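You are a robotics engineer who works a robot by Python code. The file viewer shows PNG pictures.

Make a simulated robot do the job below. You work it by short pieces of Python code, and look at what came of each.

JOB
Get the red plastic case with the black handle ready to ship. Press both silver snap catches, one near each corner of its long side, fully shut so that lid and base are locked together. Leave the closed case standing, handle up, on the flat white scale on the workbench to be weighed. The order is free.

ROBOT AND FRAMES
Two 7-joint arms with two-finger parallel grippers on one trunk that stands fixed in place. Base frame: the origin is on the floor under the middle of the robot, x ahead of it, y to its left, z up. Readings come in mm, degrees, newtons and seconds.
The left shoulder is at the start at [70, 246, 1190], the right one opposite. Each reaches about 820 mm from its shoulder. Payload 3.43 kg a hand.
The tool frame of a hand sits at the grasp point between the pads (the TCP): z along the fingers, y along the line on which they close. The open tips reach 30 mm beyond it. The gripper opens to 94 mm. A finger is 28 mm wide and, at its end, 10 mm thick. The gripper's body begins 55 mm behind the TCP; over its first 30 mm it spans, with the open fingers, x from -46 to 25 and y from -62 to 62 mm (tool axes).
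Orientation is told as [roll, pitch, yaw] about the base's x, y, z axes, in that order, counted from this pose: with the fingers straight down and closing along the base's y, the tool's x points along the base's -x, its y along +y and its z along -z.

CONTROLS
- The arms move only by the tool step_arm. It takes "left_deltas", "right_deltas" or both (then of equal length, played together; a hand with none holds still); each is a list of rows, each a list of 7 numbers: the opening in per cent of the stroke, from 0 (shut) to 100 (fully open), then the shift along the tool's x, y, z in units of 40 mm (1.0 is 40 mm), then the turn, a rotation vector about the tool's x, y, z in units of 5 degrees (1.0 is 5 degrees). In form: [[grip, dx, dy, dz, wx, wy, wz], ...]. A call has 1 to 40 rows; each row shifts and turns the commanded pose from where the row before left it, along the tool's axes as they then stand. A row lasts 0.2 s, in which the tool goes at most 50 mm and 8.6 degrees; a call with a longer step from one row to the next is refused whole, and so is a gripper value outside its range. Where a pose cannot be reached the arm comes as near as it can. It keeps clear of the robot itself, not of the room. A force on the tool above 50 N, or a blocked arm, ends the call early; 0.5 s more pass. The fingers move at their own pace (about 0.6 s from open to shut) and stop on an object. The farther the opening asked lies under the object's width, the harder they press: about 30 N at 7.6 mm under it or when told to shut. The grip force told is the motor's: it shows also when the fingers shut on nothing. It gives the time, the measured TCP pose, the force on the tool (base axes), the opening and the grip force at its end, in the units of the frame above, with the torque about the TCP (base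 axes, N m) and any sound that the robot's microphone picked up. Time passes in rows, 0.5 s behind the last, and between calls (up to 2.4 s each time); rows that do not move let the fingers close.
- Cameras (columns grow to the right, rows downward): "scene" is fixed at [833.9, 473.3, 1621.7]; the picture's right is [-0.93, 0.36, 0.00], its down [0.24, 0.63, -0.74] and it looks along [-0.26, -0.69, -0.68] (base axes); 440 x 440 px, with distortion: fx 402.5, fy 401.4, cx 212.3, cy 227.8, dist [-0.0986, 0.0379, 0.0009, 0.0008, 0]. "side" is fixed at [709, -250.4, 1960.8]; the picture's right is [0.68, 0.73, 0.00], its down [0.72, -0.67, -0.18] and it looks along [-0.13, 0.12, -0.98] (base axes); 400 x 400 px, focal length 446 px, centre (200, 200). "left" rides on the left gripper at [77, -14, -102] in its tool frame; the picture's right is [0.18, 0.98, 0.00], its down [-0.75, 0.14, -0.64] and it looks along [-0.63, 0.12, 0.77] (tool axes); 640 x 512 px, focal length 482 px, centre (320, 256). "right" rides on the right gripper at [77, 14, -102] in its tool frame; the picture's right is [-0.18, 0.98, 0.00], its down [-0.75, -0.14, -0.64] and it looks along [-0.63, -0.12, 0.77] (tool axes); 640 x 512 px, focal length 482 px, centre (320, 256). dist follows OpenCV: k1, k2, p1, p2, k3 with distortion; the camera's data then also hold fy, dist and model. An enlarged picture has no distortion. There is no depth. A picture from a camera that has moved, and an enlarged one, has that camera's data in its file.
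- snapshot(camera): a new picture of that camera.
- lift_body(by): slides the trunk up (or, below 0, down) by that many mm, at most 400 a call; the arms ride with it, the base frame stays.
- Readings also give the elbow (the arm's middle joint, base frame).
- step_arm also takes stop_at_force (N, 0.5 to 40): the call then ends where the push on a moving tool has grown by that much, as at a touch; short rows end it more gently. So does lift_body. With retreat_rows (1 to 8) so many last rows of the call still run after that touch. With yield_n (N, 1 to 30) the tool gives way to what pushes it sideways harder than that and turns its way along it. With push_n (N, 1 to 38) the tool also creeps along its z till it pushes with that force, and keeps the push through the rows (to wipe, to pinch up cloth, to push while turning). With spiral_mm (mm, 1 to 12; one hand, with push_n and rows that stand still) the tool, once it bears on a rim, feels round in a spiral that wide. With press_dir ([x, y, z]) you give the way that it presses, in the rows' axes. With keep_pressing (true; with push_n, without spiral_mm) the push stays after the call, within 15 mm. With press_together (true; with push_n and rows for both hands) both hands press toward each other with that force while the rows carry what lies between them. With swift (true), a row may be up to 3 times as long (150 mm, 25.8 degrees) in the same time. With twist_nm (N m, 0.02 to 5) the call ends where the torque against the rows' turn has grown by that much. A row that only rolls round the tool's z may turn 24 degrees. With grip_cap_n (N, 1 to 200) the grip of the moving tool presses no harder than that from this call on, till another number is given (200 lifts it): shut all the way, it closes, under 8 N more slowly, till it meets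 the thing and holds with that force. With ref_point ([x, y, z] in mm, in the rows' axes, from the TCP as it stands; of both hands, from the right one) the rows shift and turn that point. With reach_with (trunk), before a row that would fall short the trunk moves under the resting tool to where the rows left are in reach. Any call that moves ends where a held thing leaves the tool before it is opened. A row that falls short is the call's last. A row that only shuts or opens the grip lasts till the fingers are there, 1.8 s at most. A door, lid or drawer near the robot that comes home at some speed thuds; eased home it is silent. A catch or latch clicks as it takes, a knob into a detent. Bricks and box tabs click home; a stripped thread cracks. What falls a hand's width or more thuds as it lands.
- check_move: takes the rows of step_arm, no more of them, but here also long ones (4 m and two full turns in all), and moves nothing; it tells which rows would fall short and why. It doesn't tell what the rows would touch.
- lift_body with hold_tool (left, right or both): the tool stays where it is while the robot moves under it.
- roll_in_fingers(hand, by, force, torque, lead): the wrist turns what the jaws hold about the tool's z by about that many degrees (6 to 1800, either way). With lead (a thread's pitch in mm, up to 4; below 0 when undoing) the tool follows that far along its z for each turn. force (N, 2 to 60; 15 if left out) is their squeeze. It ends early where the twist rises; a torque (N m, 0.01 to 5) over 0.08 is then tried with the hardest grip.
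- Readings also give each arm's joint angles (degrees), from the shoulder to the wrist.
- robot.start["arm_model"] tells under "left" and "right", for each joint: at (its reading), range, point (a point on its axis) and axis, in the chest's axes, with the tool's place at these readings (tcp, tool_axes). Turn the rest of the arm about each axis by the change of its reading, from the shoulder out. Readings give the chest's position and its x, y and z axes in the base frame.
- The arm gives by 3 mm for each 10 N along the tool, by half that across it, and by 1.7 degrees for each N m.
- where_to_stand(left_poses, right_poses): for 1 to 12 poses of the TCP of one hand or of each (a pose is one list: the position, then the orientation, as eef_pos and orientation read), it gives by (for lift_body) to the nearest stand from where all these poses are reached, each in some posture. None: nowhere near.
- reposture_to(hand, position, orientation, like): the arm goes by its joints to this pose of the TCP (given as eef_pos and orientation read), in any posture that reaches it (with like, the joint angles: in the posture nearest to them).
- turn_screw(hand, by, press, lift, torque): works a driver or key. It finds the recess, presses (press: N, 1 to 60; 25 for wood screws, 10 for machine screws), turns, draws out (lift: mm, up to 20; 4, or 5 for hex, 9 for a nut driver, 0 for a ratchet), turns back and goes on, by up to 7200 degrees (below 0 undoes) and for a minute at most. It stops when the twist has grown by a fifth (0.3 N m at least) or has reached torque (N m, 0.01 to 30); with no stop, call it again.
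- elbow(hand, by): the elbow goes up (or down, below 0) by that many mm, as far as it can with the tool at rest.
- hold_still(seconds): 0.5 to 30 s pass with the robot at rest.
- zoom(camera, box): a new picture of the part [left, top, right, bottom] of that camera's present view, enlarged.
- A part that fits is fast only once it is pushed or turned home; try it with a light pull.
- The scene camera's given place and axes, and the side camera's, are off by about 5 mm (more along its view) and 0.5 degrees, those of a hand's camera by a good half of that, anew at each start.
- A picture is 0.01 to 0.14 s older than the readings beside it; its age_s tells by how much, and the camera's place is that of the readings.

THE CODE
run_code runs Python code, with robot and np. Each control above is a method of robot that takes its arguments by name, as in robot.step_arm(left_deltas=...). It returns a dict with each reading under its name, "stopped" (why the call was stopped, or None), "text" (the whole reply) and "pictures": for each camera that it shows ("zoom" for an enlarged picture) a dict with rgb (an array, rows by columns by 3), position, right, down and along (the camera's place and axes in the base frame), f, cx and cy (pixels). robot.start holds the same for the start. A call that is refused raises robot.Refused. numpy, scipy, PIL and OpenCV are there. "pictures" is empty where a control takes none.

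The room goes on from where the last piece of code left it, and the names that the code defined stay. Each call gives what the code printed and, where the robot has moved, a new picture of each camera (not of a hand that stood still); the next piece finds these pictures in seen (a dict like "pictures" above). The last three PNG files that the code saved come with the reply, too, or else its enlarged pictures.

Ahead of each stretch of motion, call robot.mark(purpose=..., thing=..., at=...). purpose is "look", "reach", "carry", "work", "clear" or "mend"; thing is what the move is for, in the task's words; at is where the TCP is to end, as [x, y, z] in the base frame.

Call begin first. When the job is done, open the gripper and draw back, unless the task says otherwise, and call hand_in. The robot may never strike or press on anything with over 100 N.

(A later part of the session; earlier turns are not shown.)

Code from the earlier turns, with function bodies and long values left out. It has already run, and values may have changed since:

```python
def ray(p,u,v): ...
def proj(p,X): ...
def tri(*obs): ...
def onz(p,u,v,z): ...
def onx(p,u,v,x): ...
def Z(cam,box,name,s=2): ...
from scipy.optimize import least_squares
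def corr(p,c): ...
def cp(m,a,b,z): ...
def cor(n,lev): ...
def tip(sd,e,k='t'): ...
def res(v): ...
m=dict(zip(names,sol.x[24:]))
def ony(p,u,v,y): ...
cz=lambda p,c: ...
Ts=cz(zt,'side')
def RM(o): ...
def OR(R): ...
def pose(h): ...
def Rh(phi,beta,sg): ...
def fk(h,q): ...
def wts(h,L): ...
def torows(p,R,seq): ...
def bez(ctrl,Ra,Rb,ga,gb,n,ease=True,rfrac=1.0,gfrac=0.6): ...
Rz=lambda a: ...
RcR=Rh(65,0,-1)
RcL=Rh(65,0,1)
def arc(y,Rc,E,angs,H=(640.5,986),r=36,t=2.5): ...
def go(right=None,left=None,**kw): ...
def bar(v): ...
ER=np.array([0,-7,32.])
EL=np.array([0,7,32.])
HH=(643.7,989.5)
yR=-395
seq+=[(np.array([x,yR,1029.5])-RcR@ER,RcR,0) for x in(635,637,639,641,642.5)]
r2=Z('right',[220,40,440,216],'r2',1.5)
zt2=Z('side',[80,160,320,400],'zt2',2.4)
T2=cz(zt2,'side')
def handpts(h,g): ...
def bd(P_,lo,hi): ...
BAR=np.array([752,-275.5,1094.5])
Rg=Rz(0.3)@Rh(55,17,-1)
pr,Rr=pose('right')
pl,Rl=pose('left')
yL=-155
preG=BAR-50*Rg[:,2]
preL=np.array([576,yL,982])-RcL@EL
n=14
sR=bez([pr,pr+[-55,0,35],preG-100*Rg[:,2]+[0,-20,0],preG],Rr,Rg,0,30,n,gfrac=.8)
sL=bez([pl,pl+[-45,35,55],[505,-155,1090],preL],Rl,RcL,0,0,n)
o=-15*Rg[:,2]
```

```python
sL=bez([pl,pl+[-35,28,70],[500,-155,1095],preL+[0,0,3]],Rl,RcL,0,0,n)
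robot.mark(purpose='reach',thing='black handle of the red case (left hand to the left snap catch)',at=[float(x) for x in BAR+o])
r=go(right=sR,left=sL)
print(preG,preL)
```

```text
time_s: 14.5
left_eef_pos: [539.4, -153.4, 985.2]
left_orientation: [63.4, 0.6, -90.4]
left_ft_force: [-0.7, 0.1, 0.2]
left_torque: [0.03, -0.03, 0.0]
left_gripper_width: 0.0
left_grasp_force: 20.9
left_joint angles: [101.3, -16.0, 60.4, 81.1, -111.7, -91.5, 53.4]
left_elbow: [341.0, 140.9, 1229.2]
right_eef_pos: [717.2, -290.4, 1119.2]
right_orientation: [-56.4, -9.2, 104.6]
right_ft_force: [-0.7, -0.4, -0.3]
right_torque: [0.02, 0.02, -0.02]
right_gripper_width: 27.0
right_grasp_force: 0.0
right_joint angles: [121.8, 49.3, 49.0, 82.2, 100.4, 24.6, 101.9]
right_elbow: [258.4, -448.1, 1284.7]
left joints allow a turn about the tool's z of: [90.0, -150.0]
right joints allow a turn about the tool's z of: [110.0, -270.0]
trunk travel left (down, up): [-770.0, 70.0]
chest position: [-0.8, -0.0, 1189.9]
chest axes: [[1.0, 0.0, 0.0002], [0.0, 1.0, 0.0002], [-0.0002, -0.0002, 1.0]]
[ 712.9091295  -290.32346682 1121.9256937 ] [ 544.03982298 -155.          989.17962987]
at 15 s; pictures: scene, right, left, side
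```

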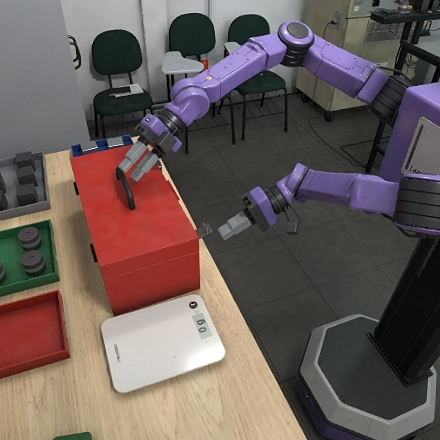

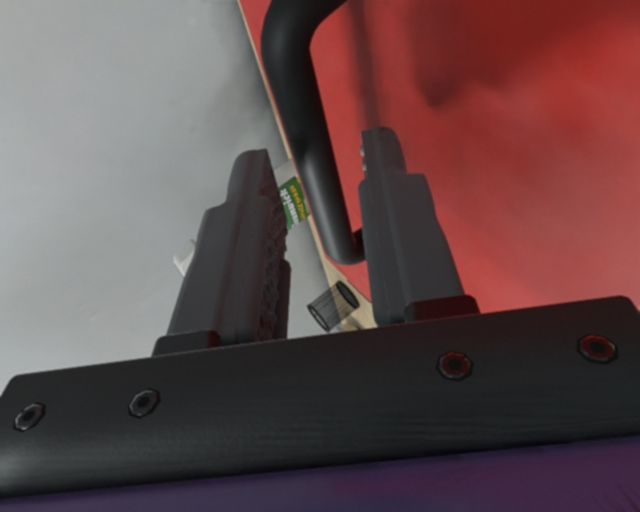

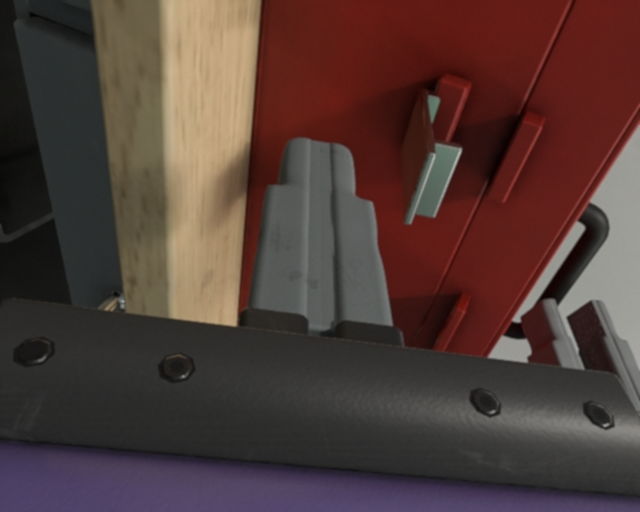

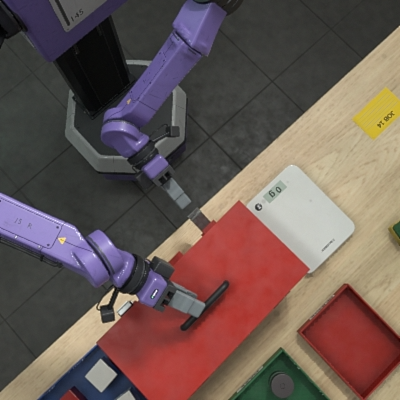

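```python
r3=Z('right',[150,0,490,272],'r3',1.5)
l3=Z('left',[270,40,550,264],'l3',1.5)
zt3=Z('side',[80,160,320,400],'zt3',2.4)
```

```text
at 15 s; pictures: r3.png, l3.png, zt3.png
```

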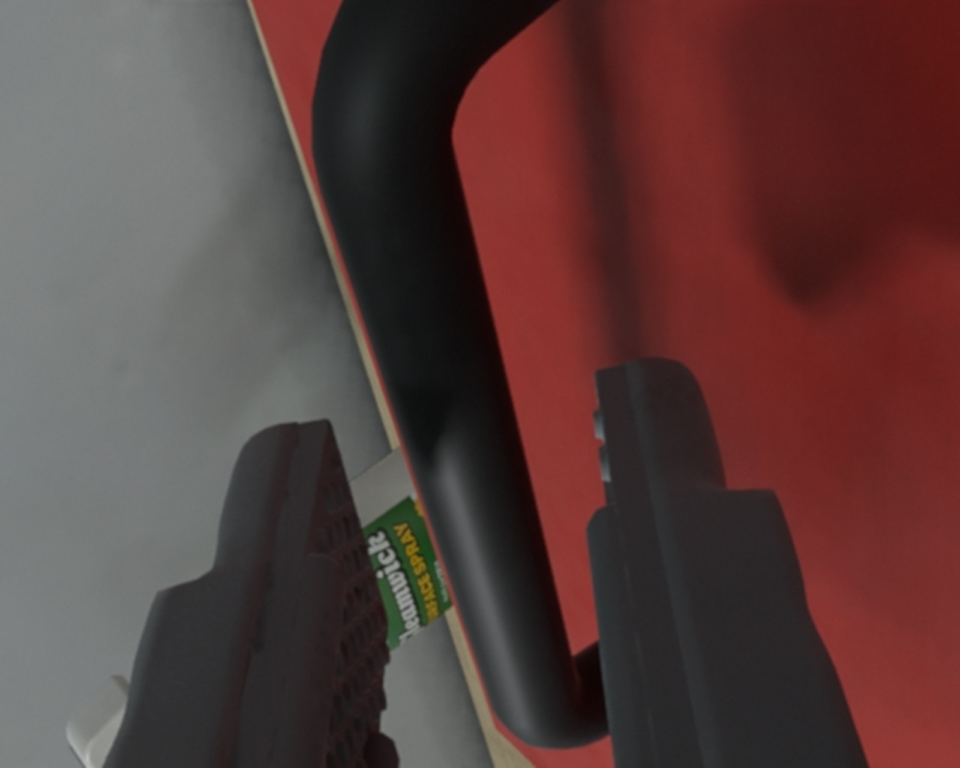

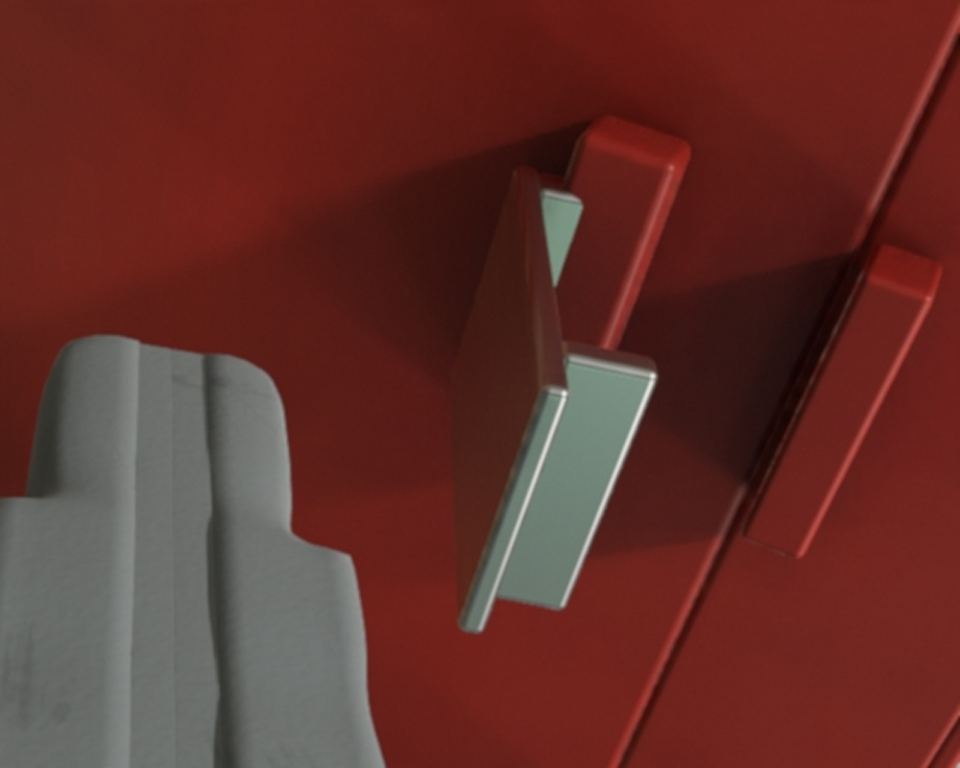

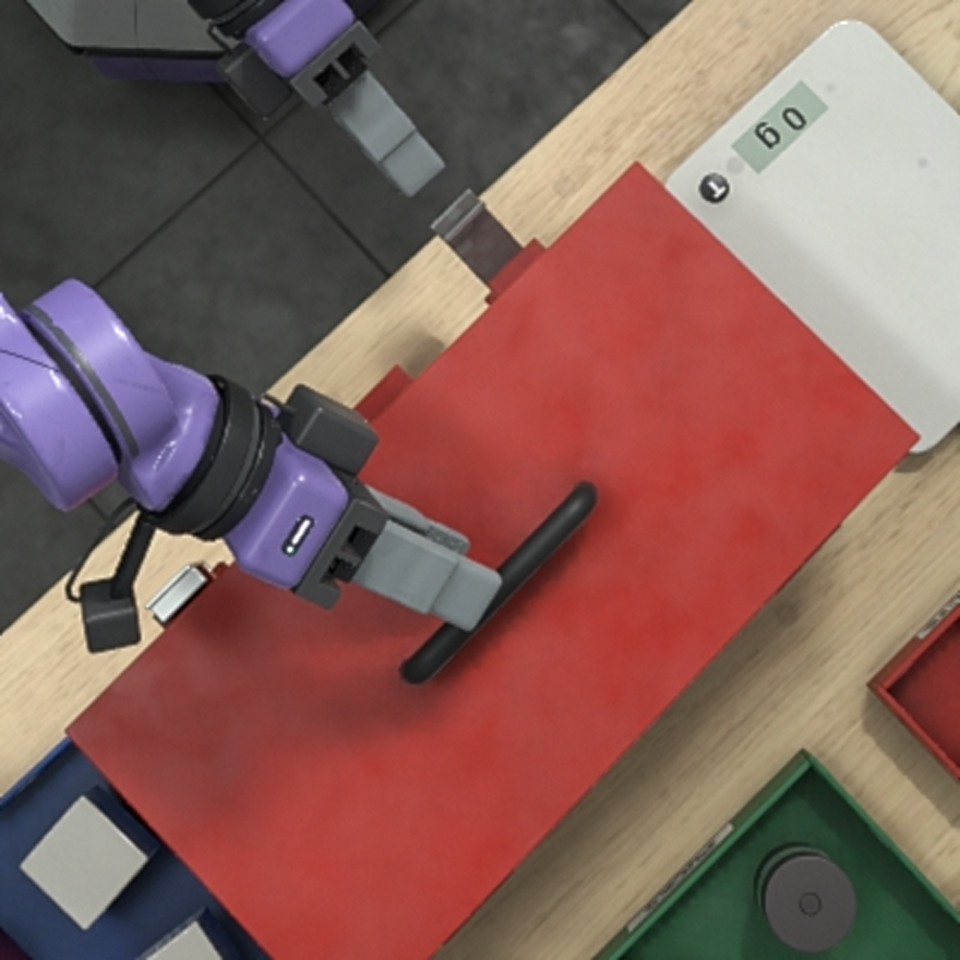

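```python
zs3=Z('scene',[50,120,250,320],'zs3',2)
zh3=Z('scene',[100,140,180,220],'zh3',2)
l3h=Z('left',[420,195,640,371],'l3h',1.5)
```

```text
at 15 s; pictures: zs3.png, zh3.png, l3h.png
```

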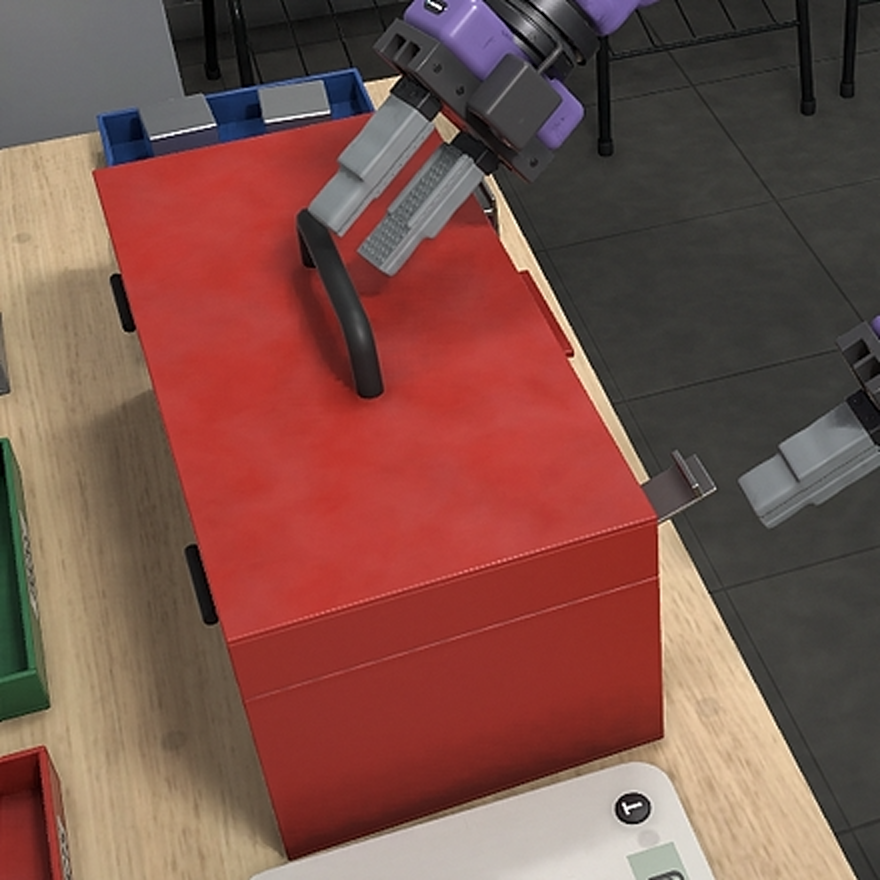

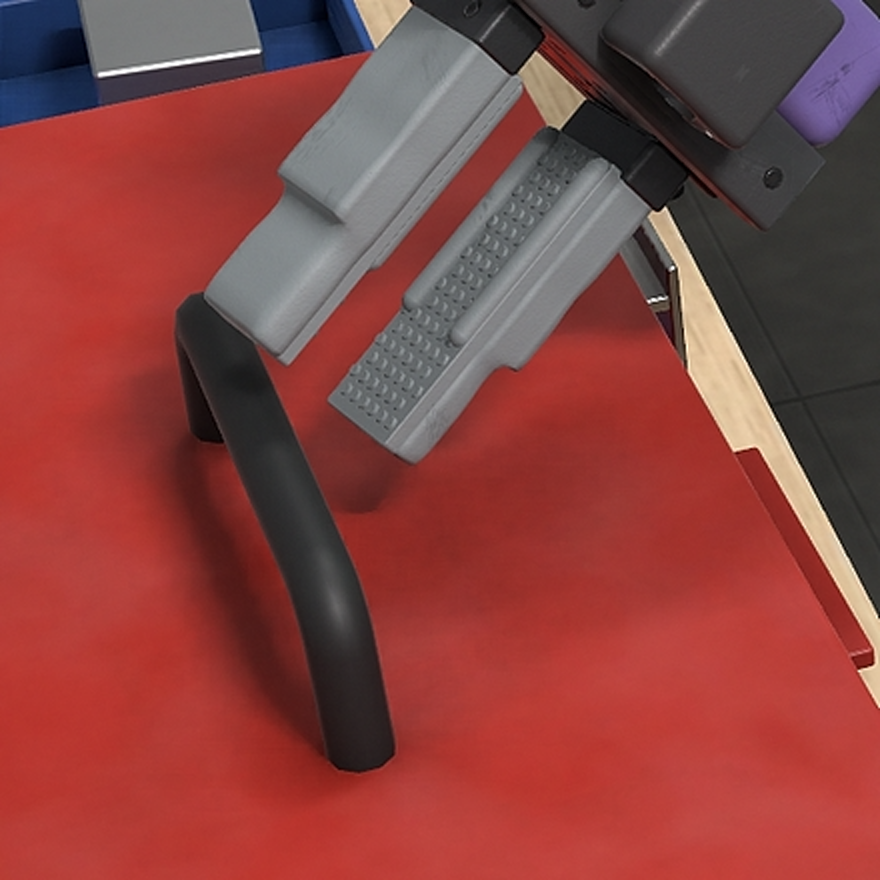

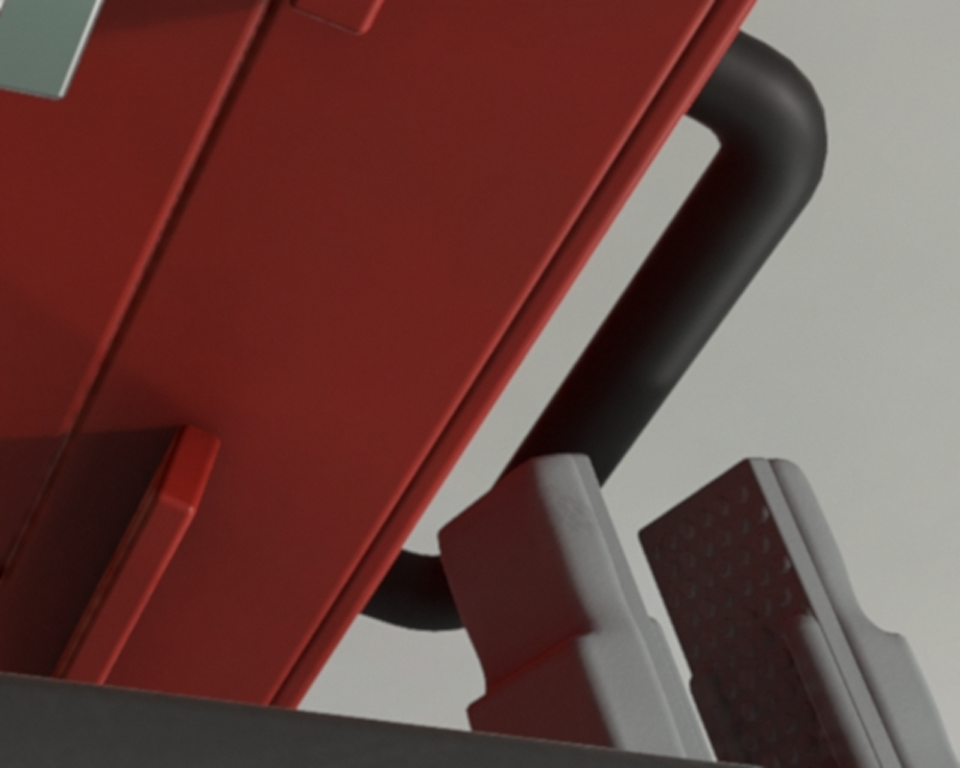

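```python
T3=cz(zt3,'side');S3=cz(zs3,'scene');H3=cz(zh3,'scene')
def fitcase(obs,dz=False):
    def f(v):
        mm=dict(m);mm.update(cx=v[0],cy=v[1],yaw=v[2])
        for k in('z0','z1','zs'):mm[k]=m[k]+(v[3] if dz else 0)
        return np.concatenate([(proj(p_,cor(n_,l_)(mm))-[u,w])/p_['f']*900 for p_,n_,l_,u,w in obs])
    s=least_squares(f,[752,-276,0,0]);return s.x.round(2),s.fun.round(1)
cs,e=fitcase([(T3,'FL','z1',636,161),(T3,'BL','z1',920,438),(T3,'FR','z1',67,732),(S3,'FL','z1',657,517),(S3,'BL','z1',229,641),(S3,'BR','z1',94,171),(S3,'FL','z0',664,737),(S3,'BL','z0',289,859)]);print(cs,e)
p,R=pose('right')
print('scene finger tips',[proj(H3,p+R@np.array(v)).round() for v in([-14,-13.5,30.5],[14,13.5,30.5],[-14,13.5,30.5])],'seen (290,365),(327,400),(385,447)')
print('left cam tips',[proj(l3h,p+R@np.array(v)).round() for v in([-14,-13.5,30.5],[14,-13.5,30.5],[-14,13.5,30.5])],'seen (749,459),(639,532),(586,456)')
def shiftcam(pc,pairs):
    d=[]
    for v,uv in pairs:
        o_,dd=ray(pc,*uv);X=p+R@np.array(v);d.append((X-o_)-dd*(dd@(X-o_)))
    q=dict(pc);q['position']=np.array(pc['position'])+np.mean(d,0);print(np.round(d,1));return q
H3s=shiftcam(H3,[([-14,-13.5,30.5],(290,365)),([14,13.5,30.5],(327,400)),([-14,13.5,30.5],(385,447))])
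L3s=shiftcam(l3h,[([-14,-13.5,30.5],(749,459)),([14,-13.5,30.5],(639,532))])
R3s=shiftcam(r3,[([14,-13.5,30.5],(329,419)),([14,13.5,30.5],(597,370))])
ax=np.array([-np.sin(np.radians(cs[2])),np.cos(np.radians(cs[2])),0])
def bar(v):
    x,z,rad=v;out=[]
    for p_,pts in((H3s,[(270,382),(350,560),(230,455),(285,580)]),(L3s,[(718,152),(535,425),(812,198),(620,462)]),(R3s,[(457,170),(570,650),(335,240),(480,665)])):
        for u,w in pts:
            o_,d=ray(p_,u,w);nn=np.cross(d,ax);nn/=np.linalg.norm(nn);out.append(abs(nn@(np.array([x,-273,z])-o_))-rad)
    return out
s_=least_squares(bar,[754,1093,7]);print(s_.x,np.round(s_.fun,1))
print('foot',onx(H3s,360,748,s_.x[0]-2.4),onx(H3s,212,428,s_.x[0]+2.4),onz(H3s,360,748,1060),onz(H3s,212,428,1060))
print('L tip',tri((l3,567,392),(T3,470,190)),tri((l3,481,631),(T3,431,226)),tri((l3,567,392),(S3,717,486)))
print('L keeper',ony(l3,931,299,-139),ony(l3,800,558,-175),ony(l3,941,266,-139),'block',ony(l3,673,166,-135),ony(l3,580,138,-135))
```

```text
[ 754.72 -272.61    1.86    0.  ] [ 0.2  0.3  0.4 -0.1 -0.6 -0.4  0.5  0.1 -0.4  0.3 -0.5  0.1 -0.1 -0.7
  0.2 -0.1]
scene finger tips [array([303., 364.]), array([333., 392.]), array([392., 438.])] seen (290,365),(327,400),(385,447)
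left cam tips [array([791., 444.]), array([674., 523.]), array([636., 442.])] seen (749,459),(639,532),(586,456)
[[-2.5  0.3 -0.1]
 [-1.6 -0.7  1.3]
 [-1.8 -0.8  1.4]]
[[1.6 4.3 4. ]
 [1.3 3.5 3.9]]
[[ 0.5 -1.  -1.3]
 [ 1.2 -1.   0.1]]
[ 753.67989017 1096.51374283    6.68405382] [-0.   0.  -0.  -0.3  0.3  0.3  0.1 -0.1 -0.4  0.   0.5 -0.3]
foot [ 751.3 -214.7 1061. ] [ 756.1 -346.9 1051.4] [ 751.1 -215.9 1060. ] [ 757.2 -334.5 1060. ]
L tip (array([ 593.3, -144.2,  999.8]), [1.6, 1.6]) (array([ 593.3, -173. ,  999.9]), [1.3, 1.3]) (array([ 592.6, -145.7,  999.8]), [0.1, 0.1])
L keeper [ 630.5 -139.  1027.7] [ 636.2 -175.  1027.8] [ 641.8 -139.  1027.6] block [ 632.  -135.   997.4] [ 631.  -135.   986.9]
at 15 s; pictures: none, as the robot has not moved
```

```python
BAR=np.array([753.7,-274,1096]);Rg=Rz(1.86)@Rh(55,17,-1);G=BAR-14*Rg[:,2]
pr,Rr=pose('right')
robot.mark(purpose='reach',thing='black handle of the red case',at=[float(x) for x in G])
seq=bez([pr,G],Rr,Rg,30,30,5)+[(G,Rg,30),(G,Rg,0),(G,Rg,0)]
r=go(right=seq)
```

```text
time_s: 16.8
left_eef_pos: [539.6, -153.4, 984.9]
left_orientation: [63.4, 0.6, -90.5]
left_ft_force: [-0.6, -0.1, 0.1]
left_mean force: [0.04, 0.16, -0.12]
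left_torque: [0.01, -0.01, -0.03]
left_gripper_width: 0.0
left_grasp_force: 21.5
left_joint angles: [101.3, -16.0, 60.4, 81.2, -111.8, -91.4, 53.3]
left_elbow: [341.0, 140.9, 1229.2]
right_eef_pos: [743.9, -279.1, 1103.8]
right_orientation: [-55.8, -10.0, 105.6]
right_ft_force: [-1.1, 2.0, 0.8]
right_mean force: [-0.84, 0.36, 0.25]
right_torque: [0.12, -0.02, -0.3]
right_gripper_width: 13.6
right_grasp_force: 30.1
right_joint angles: [113.9, 45.0, 55.1, 73.7, 106.8, 25.8, 93.1]
right_elbow: [280.9, -432.6, 1265.6]
right joints allow a turn about the tool's z of: [110.0, -260.0]
trunk travel left (down, up): [-770.0, 70.0]
chest position: [-0.4, -0.1, 1189.8]
chest axes: [[1.0, 0.0, -0.0002], [0.0, 1.0, 0.0002], [0.0002, -0.0002, 1.0]]
at 17 s; pictures: scene, right, side
```

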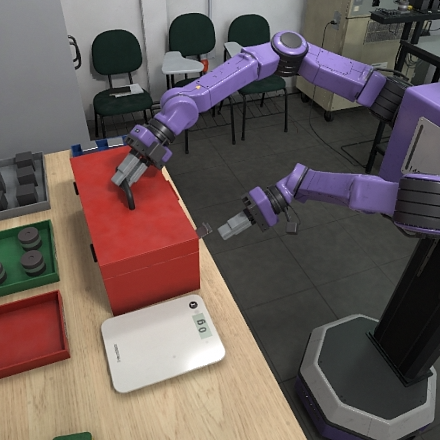

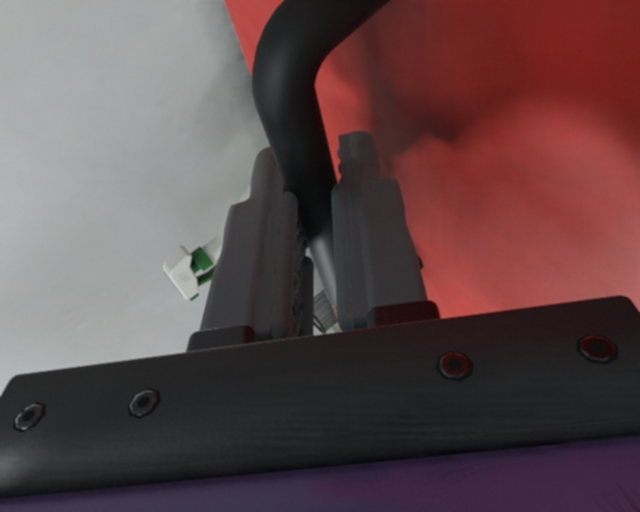

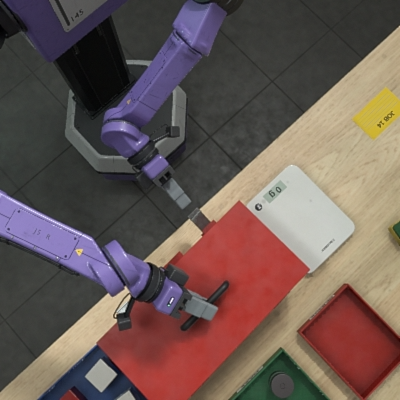

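```python
yL=-157.5;HL=(642.8,988.5);RcL2=Rz(1.5)@RcL
seq=[(np.array([586,yL,979])-RcL2@EL,RcL2,0),(np.array([599,yL,985])-RcL2@EL,RcL2,0)]+arc(yL,RcL2,EL,[18,30,42,54,64,72,78,84],H=HL,r=40,t=7.5)
seq+=[(np.array([x,yL,1028.5])-RcL2@EL,RcL2,0) for x in(634,636,638,640,642.5)]
robot.mark(purpose='work',thing='left silver snap catch (press it shut)',at=[float(x) for x in seq[-3][0]])
r=go(left=seq,stop_at_force=15)
cmdL=seq[-1]
```

```text
time_s: 21.8
left_eef_pos: [607.4, -160.3, 1036.0]
left_orientation: [64.8, 0.6, -88.6]
left_ft_force: [-10.2, 4.5, 1.8]
left_torque: [0.06, -0.05, 0.13]
left_gripper_width: 0.0
left_grasp_force: 21.5
left_joint angles: [100.2, -16.6, 65.3, 66.6, -113.4, -85.2, 38.9]
left_elbow: [337.8, 136.1, 1225.8]
right_eef_pos: [746.9, -281.6, 1102.7]
right_orientation: [-55.8, -10.1, 104.9]
right_ft_force: [7.9, -2.7, -0.2]
right_torque: [0.29, 0.0, -0.06]
right_gripper_width: 13.6
right_grasp_force: 29.7
right_joint angles: [113.8, 44.4, 54.9, 72.9, 106.6, 25.7, 93.8]
right_elbow: [282.3, -432.7, 1266.3]
left joints allow a turn about the tool's z of: [130.0, -160.0]
trunk travel left (down, up): [-770.0, 70.0]
chest position: [1.1, -0.8, 1189.1]
chest axes: [[1.0, 0.0001, -0.0003], [-0.0001, 1.0, 0.0003], [0.0003, -0.0003, 1.0]]
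heard: click
at 22 s; pictures: scene, right, left, side
```

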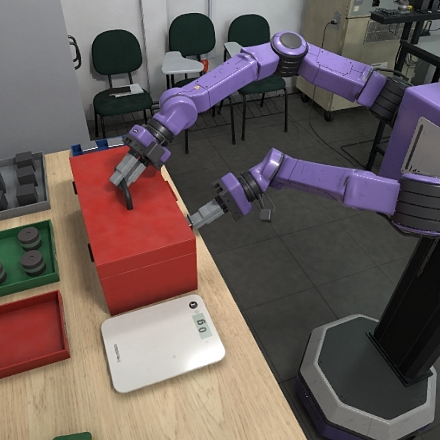

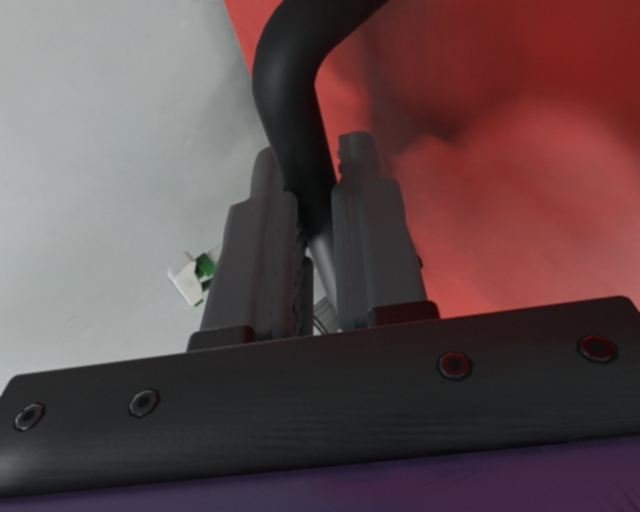

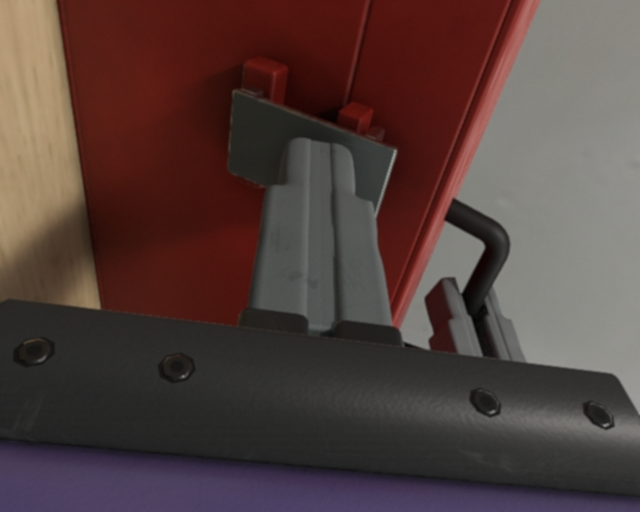

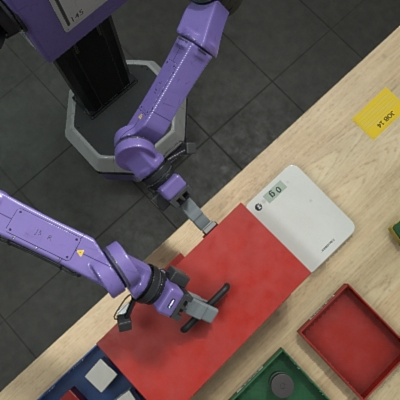

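```python
l4=Z('left',[200,40,420,216],'l4',1.5)
zs4=Z('scene',[50,120,250,320],'zs4',2)
pl,Rl=pose('left');pr,Rr=pose('right')
RpL=Rz(-5)@Rh(62,0,1);parkL=np.array([500,200,1040.])
sL=bez([pl,pl+[-110,0,5],[480,40,1045],parkL],Rl,RpL,0,0,14)
print(robot.check_move(left_deltas=torows(pl,Rl,sL))['text'])
Rp=Rh(55,17,-1);BP=np.array([801,26,1112.]);GP=BP-14*Rp[:,2]
s=[(G+[0,0,45],Rg,0)]+bez([G+[0,0,45],GP+[0,0,30]],Rg,Rp,0,0,12)+[(GP,Rp,0)]
print(robot.check_move(right_deltas=torows(pr,Rr,s))['text'])
```

```text
every row is in reach
every row is in reach
at 22 s; pictures: scene, side, l4.png, zs4.png
```

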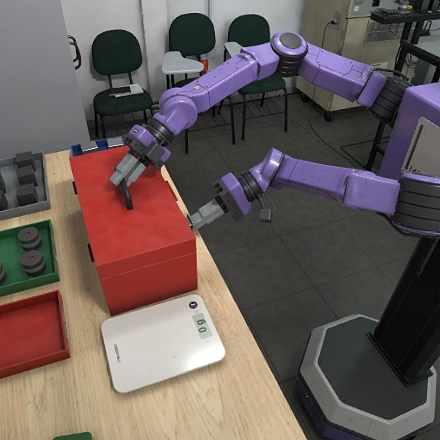

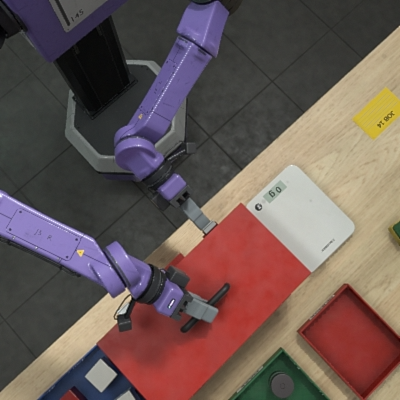

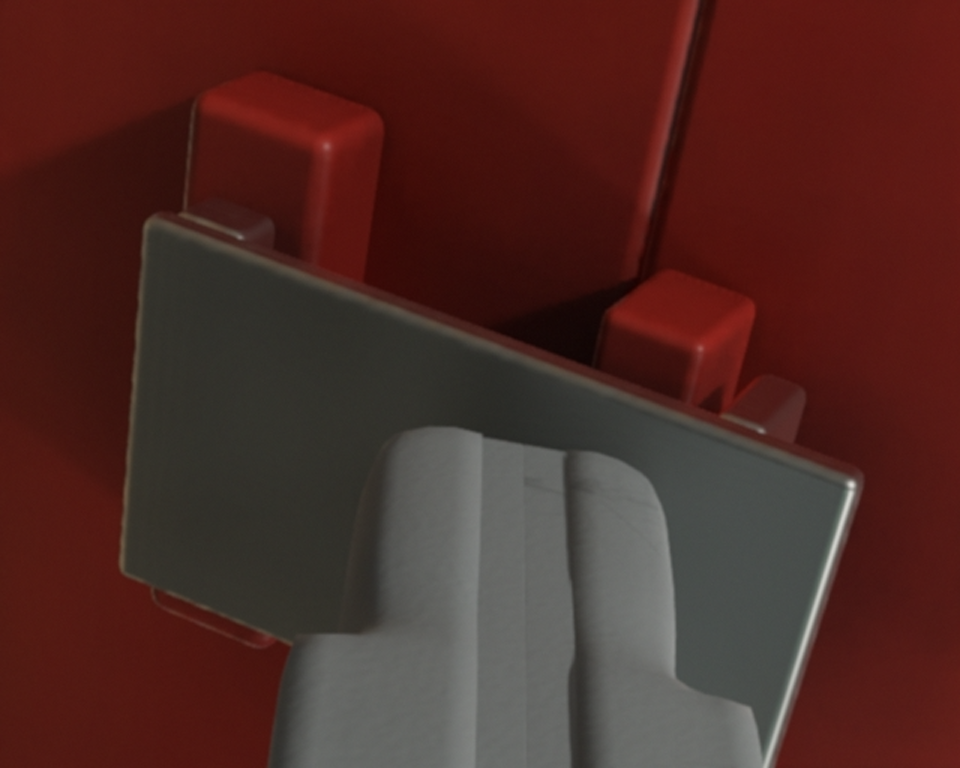

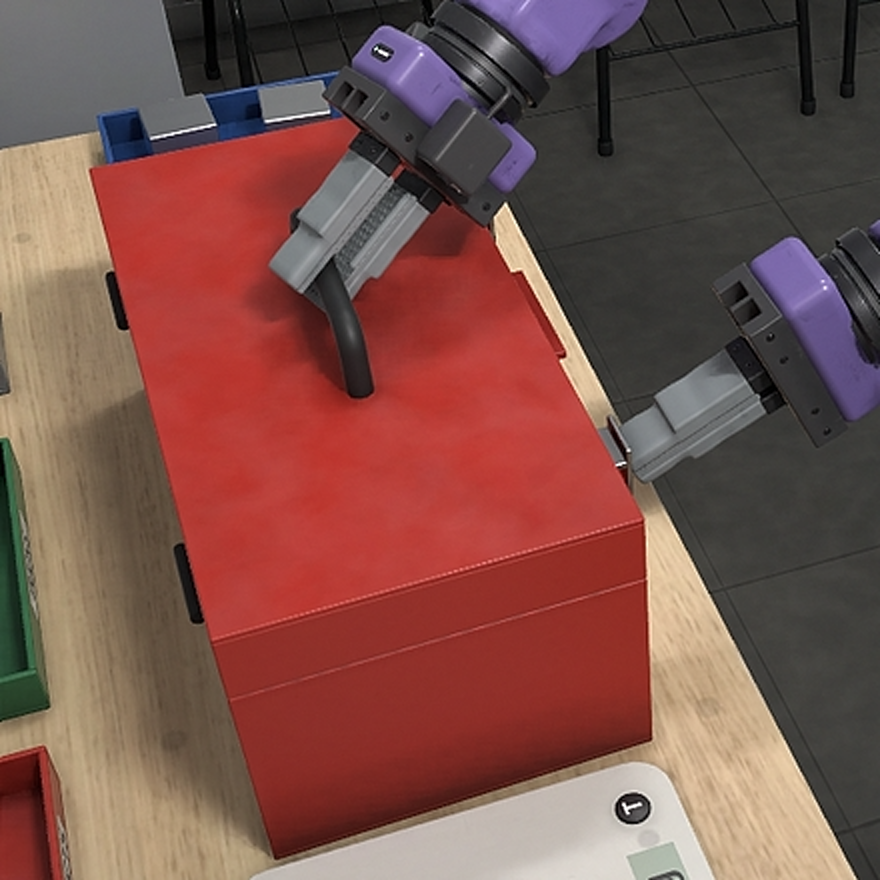

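```python
RpL=Rz(-13)@Rh(65,0,1);parkL=np.array([495,170,1030.])
sL=bez([pl,pl+[-110,0,5],[480,20,1035],parkL],Rl,RpL,0,0,12)
sL=[(a,A,g) for (a,A,_),g in zip(sL,[0,0,0,25,50,75,100,100,100,100,100,100])]
print(robot.check_move(left_deltas=torows(pl,Rl,sL))['text'])
robot.mark(purpose='clear',thing='left silver snap catch',at=[float(x) for x in parkL])
r=go(left=sL)
```

```text
every row is in reach
time_s: 25.4
left_eef_pos: [497.9, 167.9, 1026.6]
left_orientation: [65.2, -0.2, -102.7]
left_ft_force: [0.1, 0.3, 0.3]
left_torque: [0.01, 0.02, 0.02]
left_gripper_width: 94.0
left_grasp_force: 0.1
left_joint angles: [127.8, 55.8, 33.7, 139.5, -156.6, -63.8, 38.3]
left_elbow: [226.0, 475.5, 1279.2]
right_eef_pos: [744.8, -279.5, 1104.3]
right_orientation: [-55.9, -10.3, 105.7]
right_ft_force: [0.2, -2.5, 0.5]
right_torque: [0.41, -0.03, 0.21]
right_gripper_width: 13.6
right_grasp_force: 30.1
right_joint angles: [113.8, 45.0, 55.5, 73.4, 107.2, 26.1, 92.5]
right_elbow: [277.7, -435.1, 1264.4]
left joints allow a turn about the tool's z of: [250.0, -160.0]
trunk travel left (down, up): [-770.0, 70.0]
chest position: [1.2, 0.4, 1188.0]
chest axes: [[1.0, 0.0001, -0.0007], [-0.0001, 1.0, 0.0006], [0.0007, -0.0006, 1.0]]
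at 25 s; pictures: scene, left, side
```

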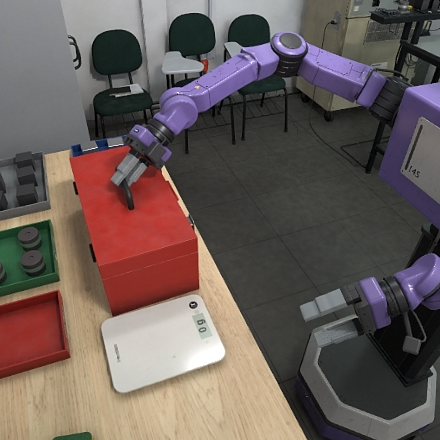

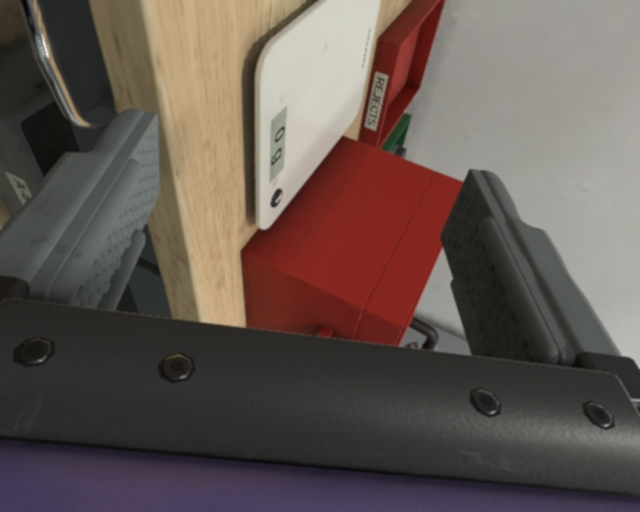

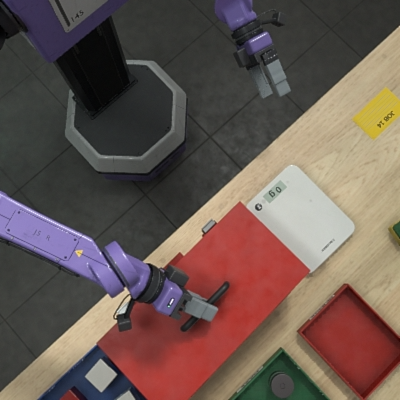

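```python
pr,Rr=pose('right')
robot.mark(purpose='carry',thing='red case, onto the white scale',at=[float(x) for x in GP])
r=go(right=bez([pr,pr+[0,0,30],pr+[0,6,56]],Rr,Rr,0,0,7))
zs5=Z('scene',[50,100,270,320],'zs5',2)
zt5=Z('side',[80,160,320,400],'zt5',2.4)
l5=Z('left',[200,100,500,340],'l5',1.5)
```

```text
time_s: 27.6
left_eef_pos: [500.0, 167.6, 1025.3]
left_orientation: [65.0, -0.1, -102.7]
left_ft_force: [0.4, -0.2, 0.3]
left_torque: [-0.02, -0.02, 0.0]
left_gripper_width: 94.0
left_grasp_force: 0.1
left_joint angles: [128.0, 55.8, 33.7, 139.6, -156.4, -63.8, 38.3]
left_elbow: [224.5, 479.1, 1277.3]
right_eef_pos: [747.8, -273.6, 1155.6]
right_orientation: [-55.6, -10.0, 105.7]
right_ft_force: [0.1, 0.9, -17.4]
right_torque: [-0.06, 0.05, -0.06]
right_gripper_width: 13.6
right_grasp_force: 30.0
right_joint angles: [118.7, 43.6, 56.4, 72.0, 106.9, 33.0, 91.2]
right_elbow: [276.9, -427.6, 1282.6]
right joints allow a turn about the tool's z of: [110.0, -260.0]
trunk travel left (down, up): [-770.0, 70.0]
chest position: [2.5, -2.1, 1188.9]
chest axes: [[1.0, 0.0, -0.0031], [0.0, 1.0, 0.0011], [0.0031, -0.0011, 1.0]]
at 28 s; pictures: scene, right, side, zs5.png, zt5.png, l5.png
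```

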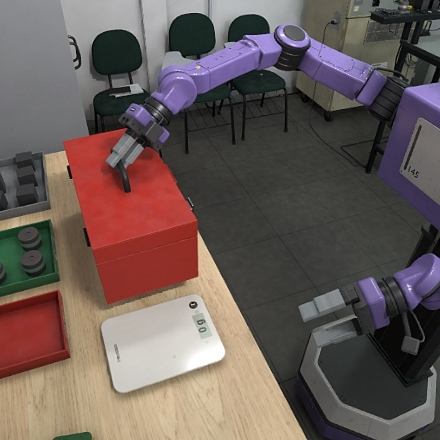

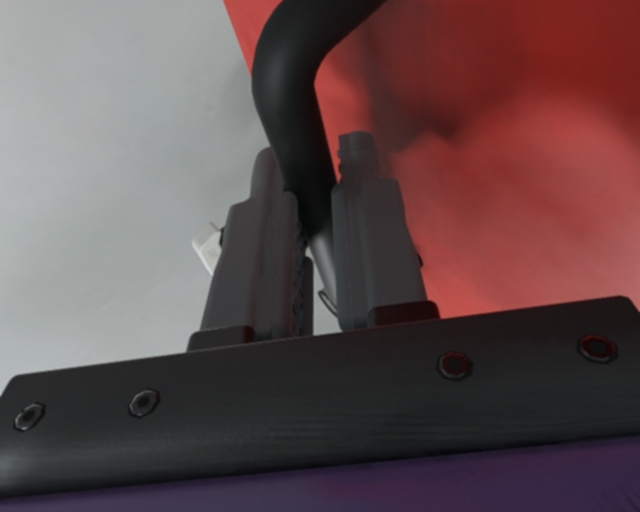

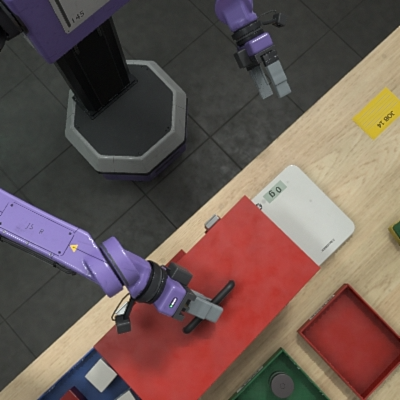

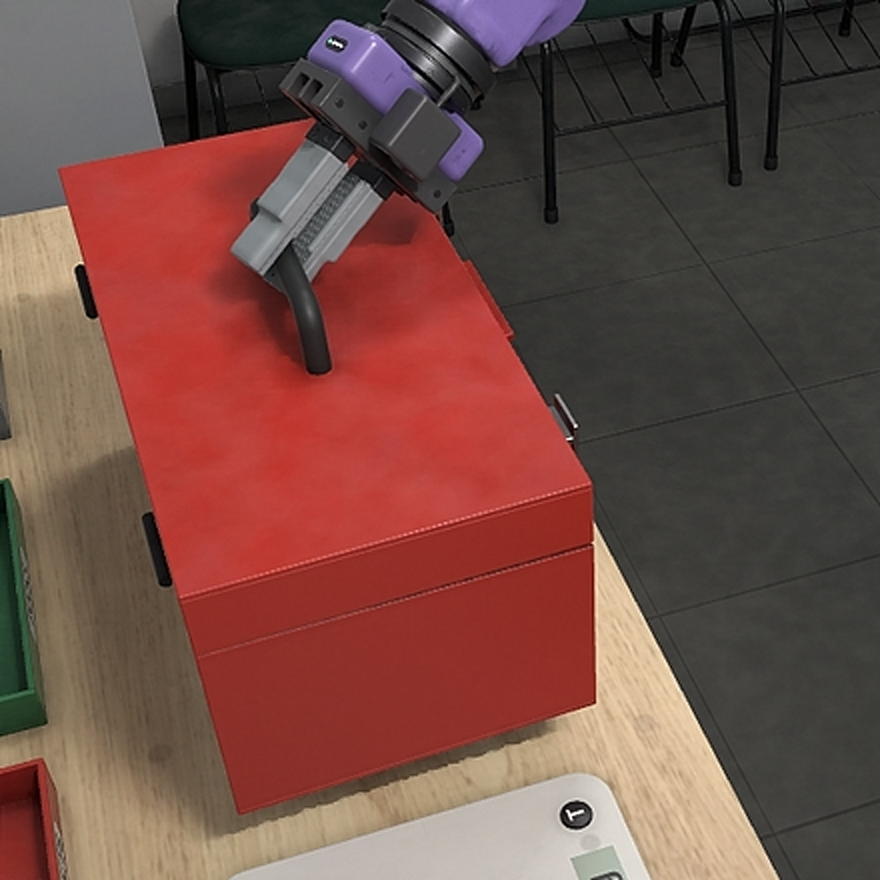

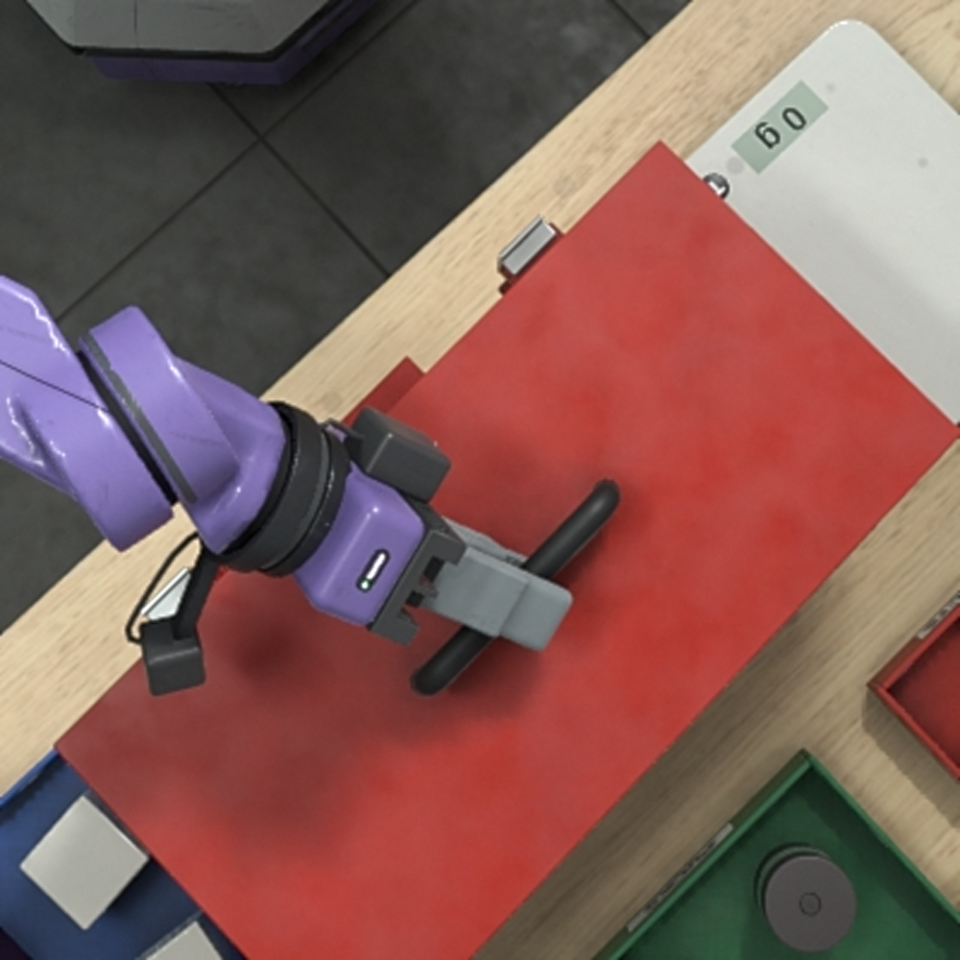

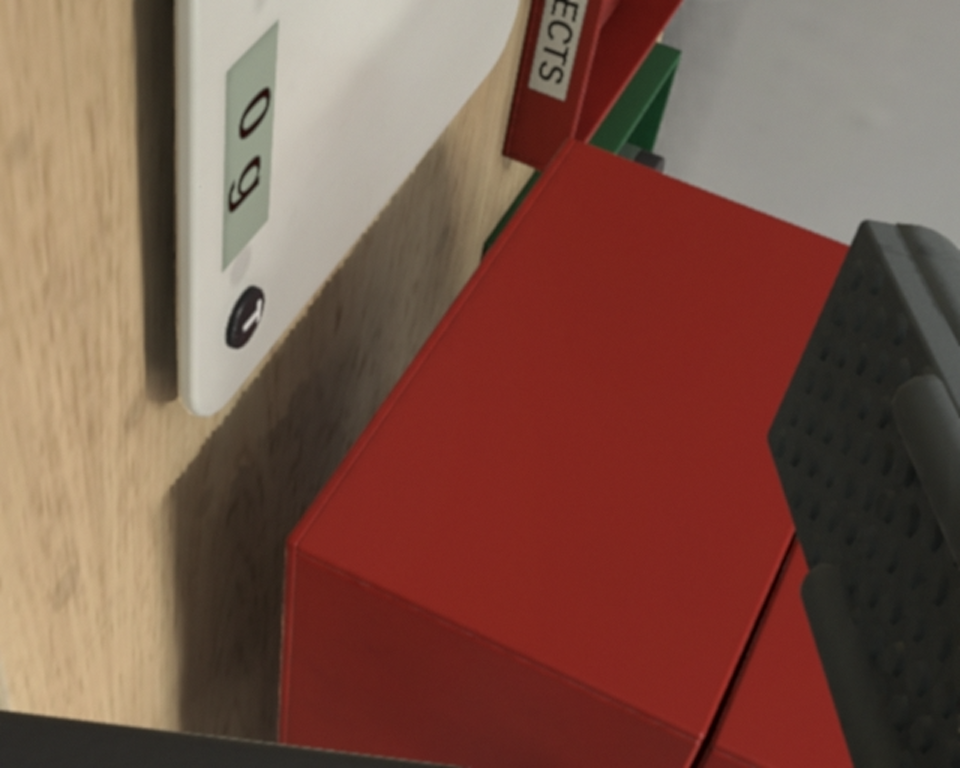

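```python
T5=cz(zt5,'side');S5=cz(zs5,'scene')
cs,e=fitcase([(T5,'FL','z1',659,141),(T5,'BL','z1',961,430),(T5,'FR','z1',55,746),(S5,'FL','z1',592,484),(S5,'BL','z1',181,597),(S5,'BR','z1',59,169),(S5,'FL','z0',596,703),(S5,'BL','z0',240,814)],dz=True);print(cs,e)
pr,Rr=pose('right')
dR=Rz(-cs[2]);Rp=dR@Rr
off=dR@(pr-np.array([cs[0],cs[1],pr[2]]))
GP=np.array([801,27,1104+16.])+off
print(GP)
seq=bez([pr,pr+[15,120,0],GP+[0,-25,38],GP+[0,0,14]],Rr,Rp,0,0,18)
t=robot.check_move(right_deltas=torows(pr,Rr,seq+[(GP-[0,0,8],Rp,0)]))['text'];print(t)
if 'every row' in t and abs(cs[0]-757)<6:
    robot.mark(purpose='carry',thing='red case, onto the white scale',at=[float(x) for x in GP])
    r=go(right=seq)
    zs6=Z('scene',[0,180,260,440],'zs6',2)
    zt6=Z('side',[200,110,400,370],'zt6',2.4)
    l6=Z('left',[160,0,500,340],'l6',1.5)
```

```text
[ 759.06 -267.02    1.89   51.82] [ 0.6  0.2  0.8  1.8  0.5 -0.2  0.1 -0.1 -0.7  0.4  0.5  1.5  1.6 -2.
  1.1 -0.4]
[ 789.52911231   20.79494275 1120.        ]
every row is in reach
time_s: 32.8
left_eef_pos: [500.6, 169.4, 1025.1]
left_orientation: [65.1, -0.2, -102.7]
left_ft_force: [-1.0, 0.3, 0.3]
left_torque: [0.0, 0.01, -0.01]
left_gripper_width: 94.0
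left_grasp_force: 0.1
left_joint angles: [127.9, 55.8, 33.7, 139.6, -156.5, -63.8, 38.3]
left_elbow: [224.5, 479.1, 1277.3]
right_eef_pos: [785.3, 22.9, 1139.2]
right_orientation: [-56.0, -9.9, 103.9]
right_ft_force: [0.1, -0.1, -17.1]
right_torque: [-0.2, 0.17, 0.05]
right_gripper_width: 13.6
right_grasp_force: 29.8
right_joint angles: [109.5, -3.2, 53.7, 41.0, 97.0, 34.1, 123.7]
right_elbow: [347.2, -206.6, 1265.7]
right joints allow a turn about the tool's z of: [50.0, -290.0]
trunk travel left (down, up): [-770.0, 70.0]
chest position: [4.0, -0.1, 1187.8]
chest axes: [[1.0, 0.0, -0.003], [0.0, 1.0, -0.0002], [0.003, 0.0002, 1.0]]
at 33 s; pictures: scene, right, side, zs6.png, zt6.png, l6.png
```

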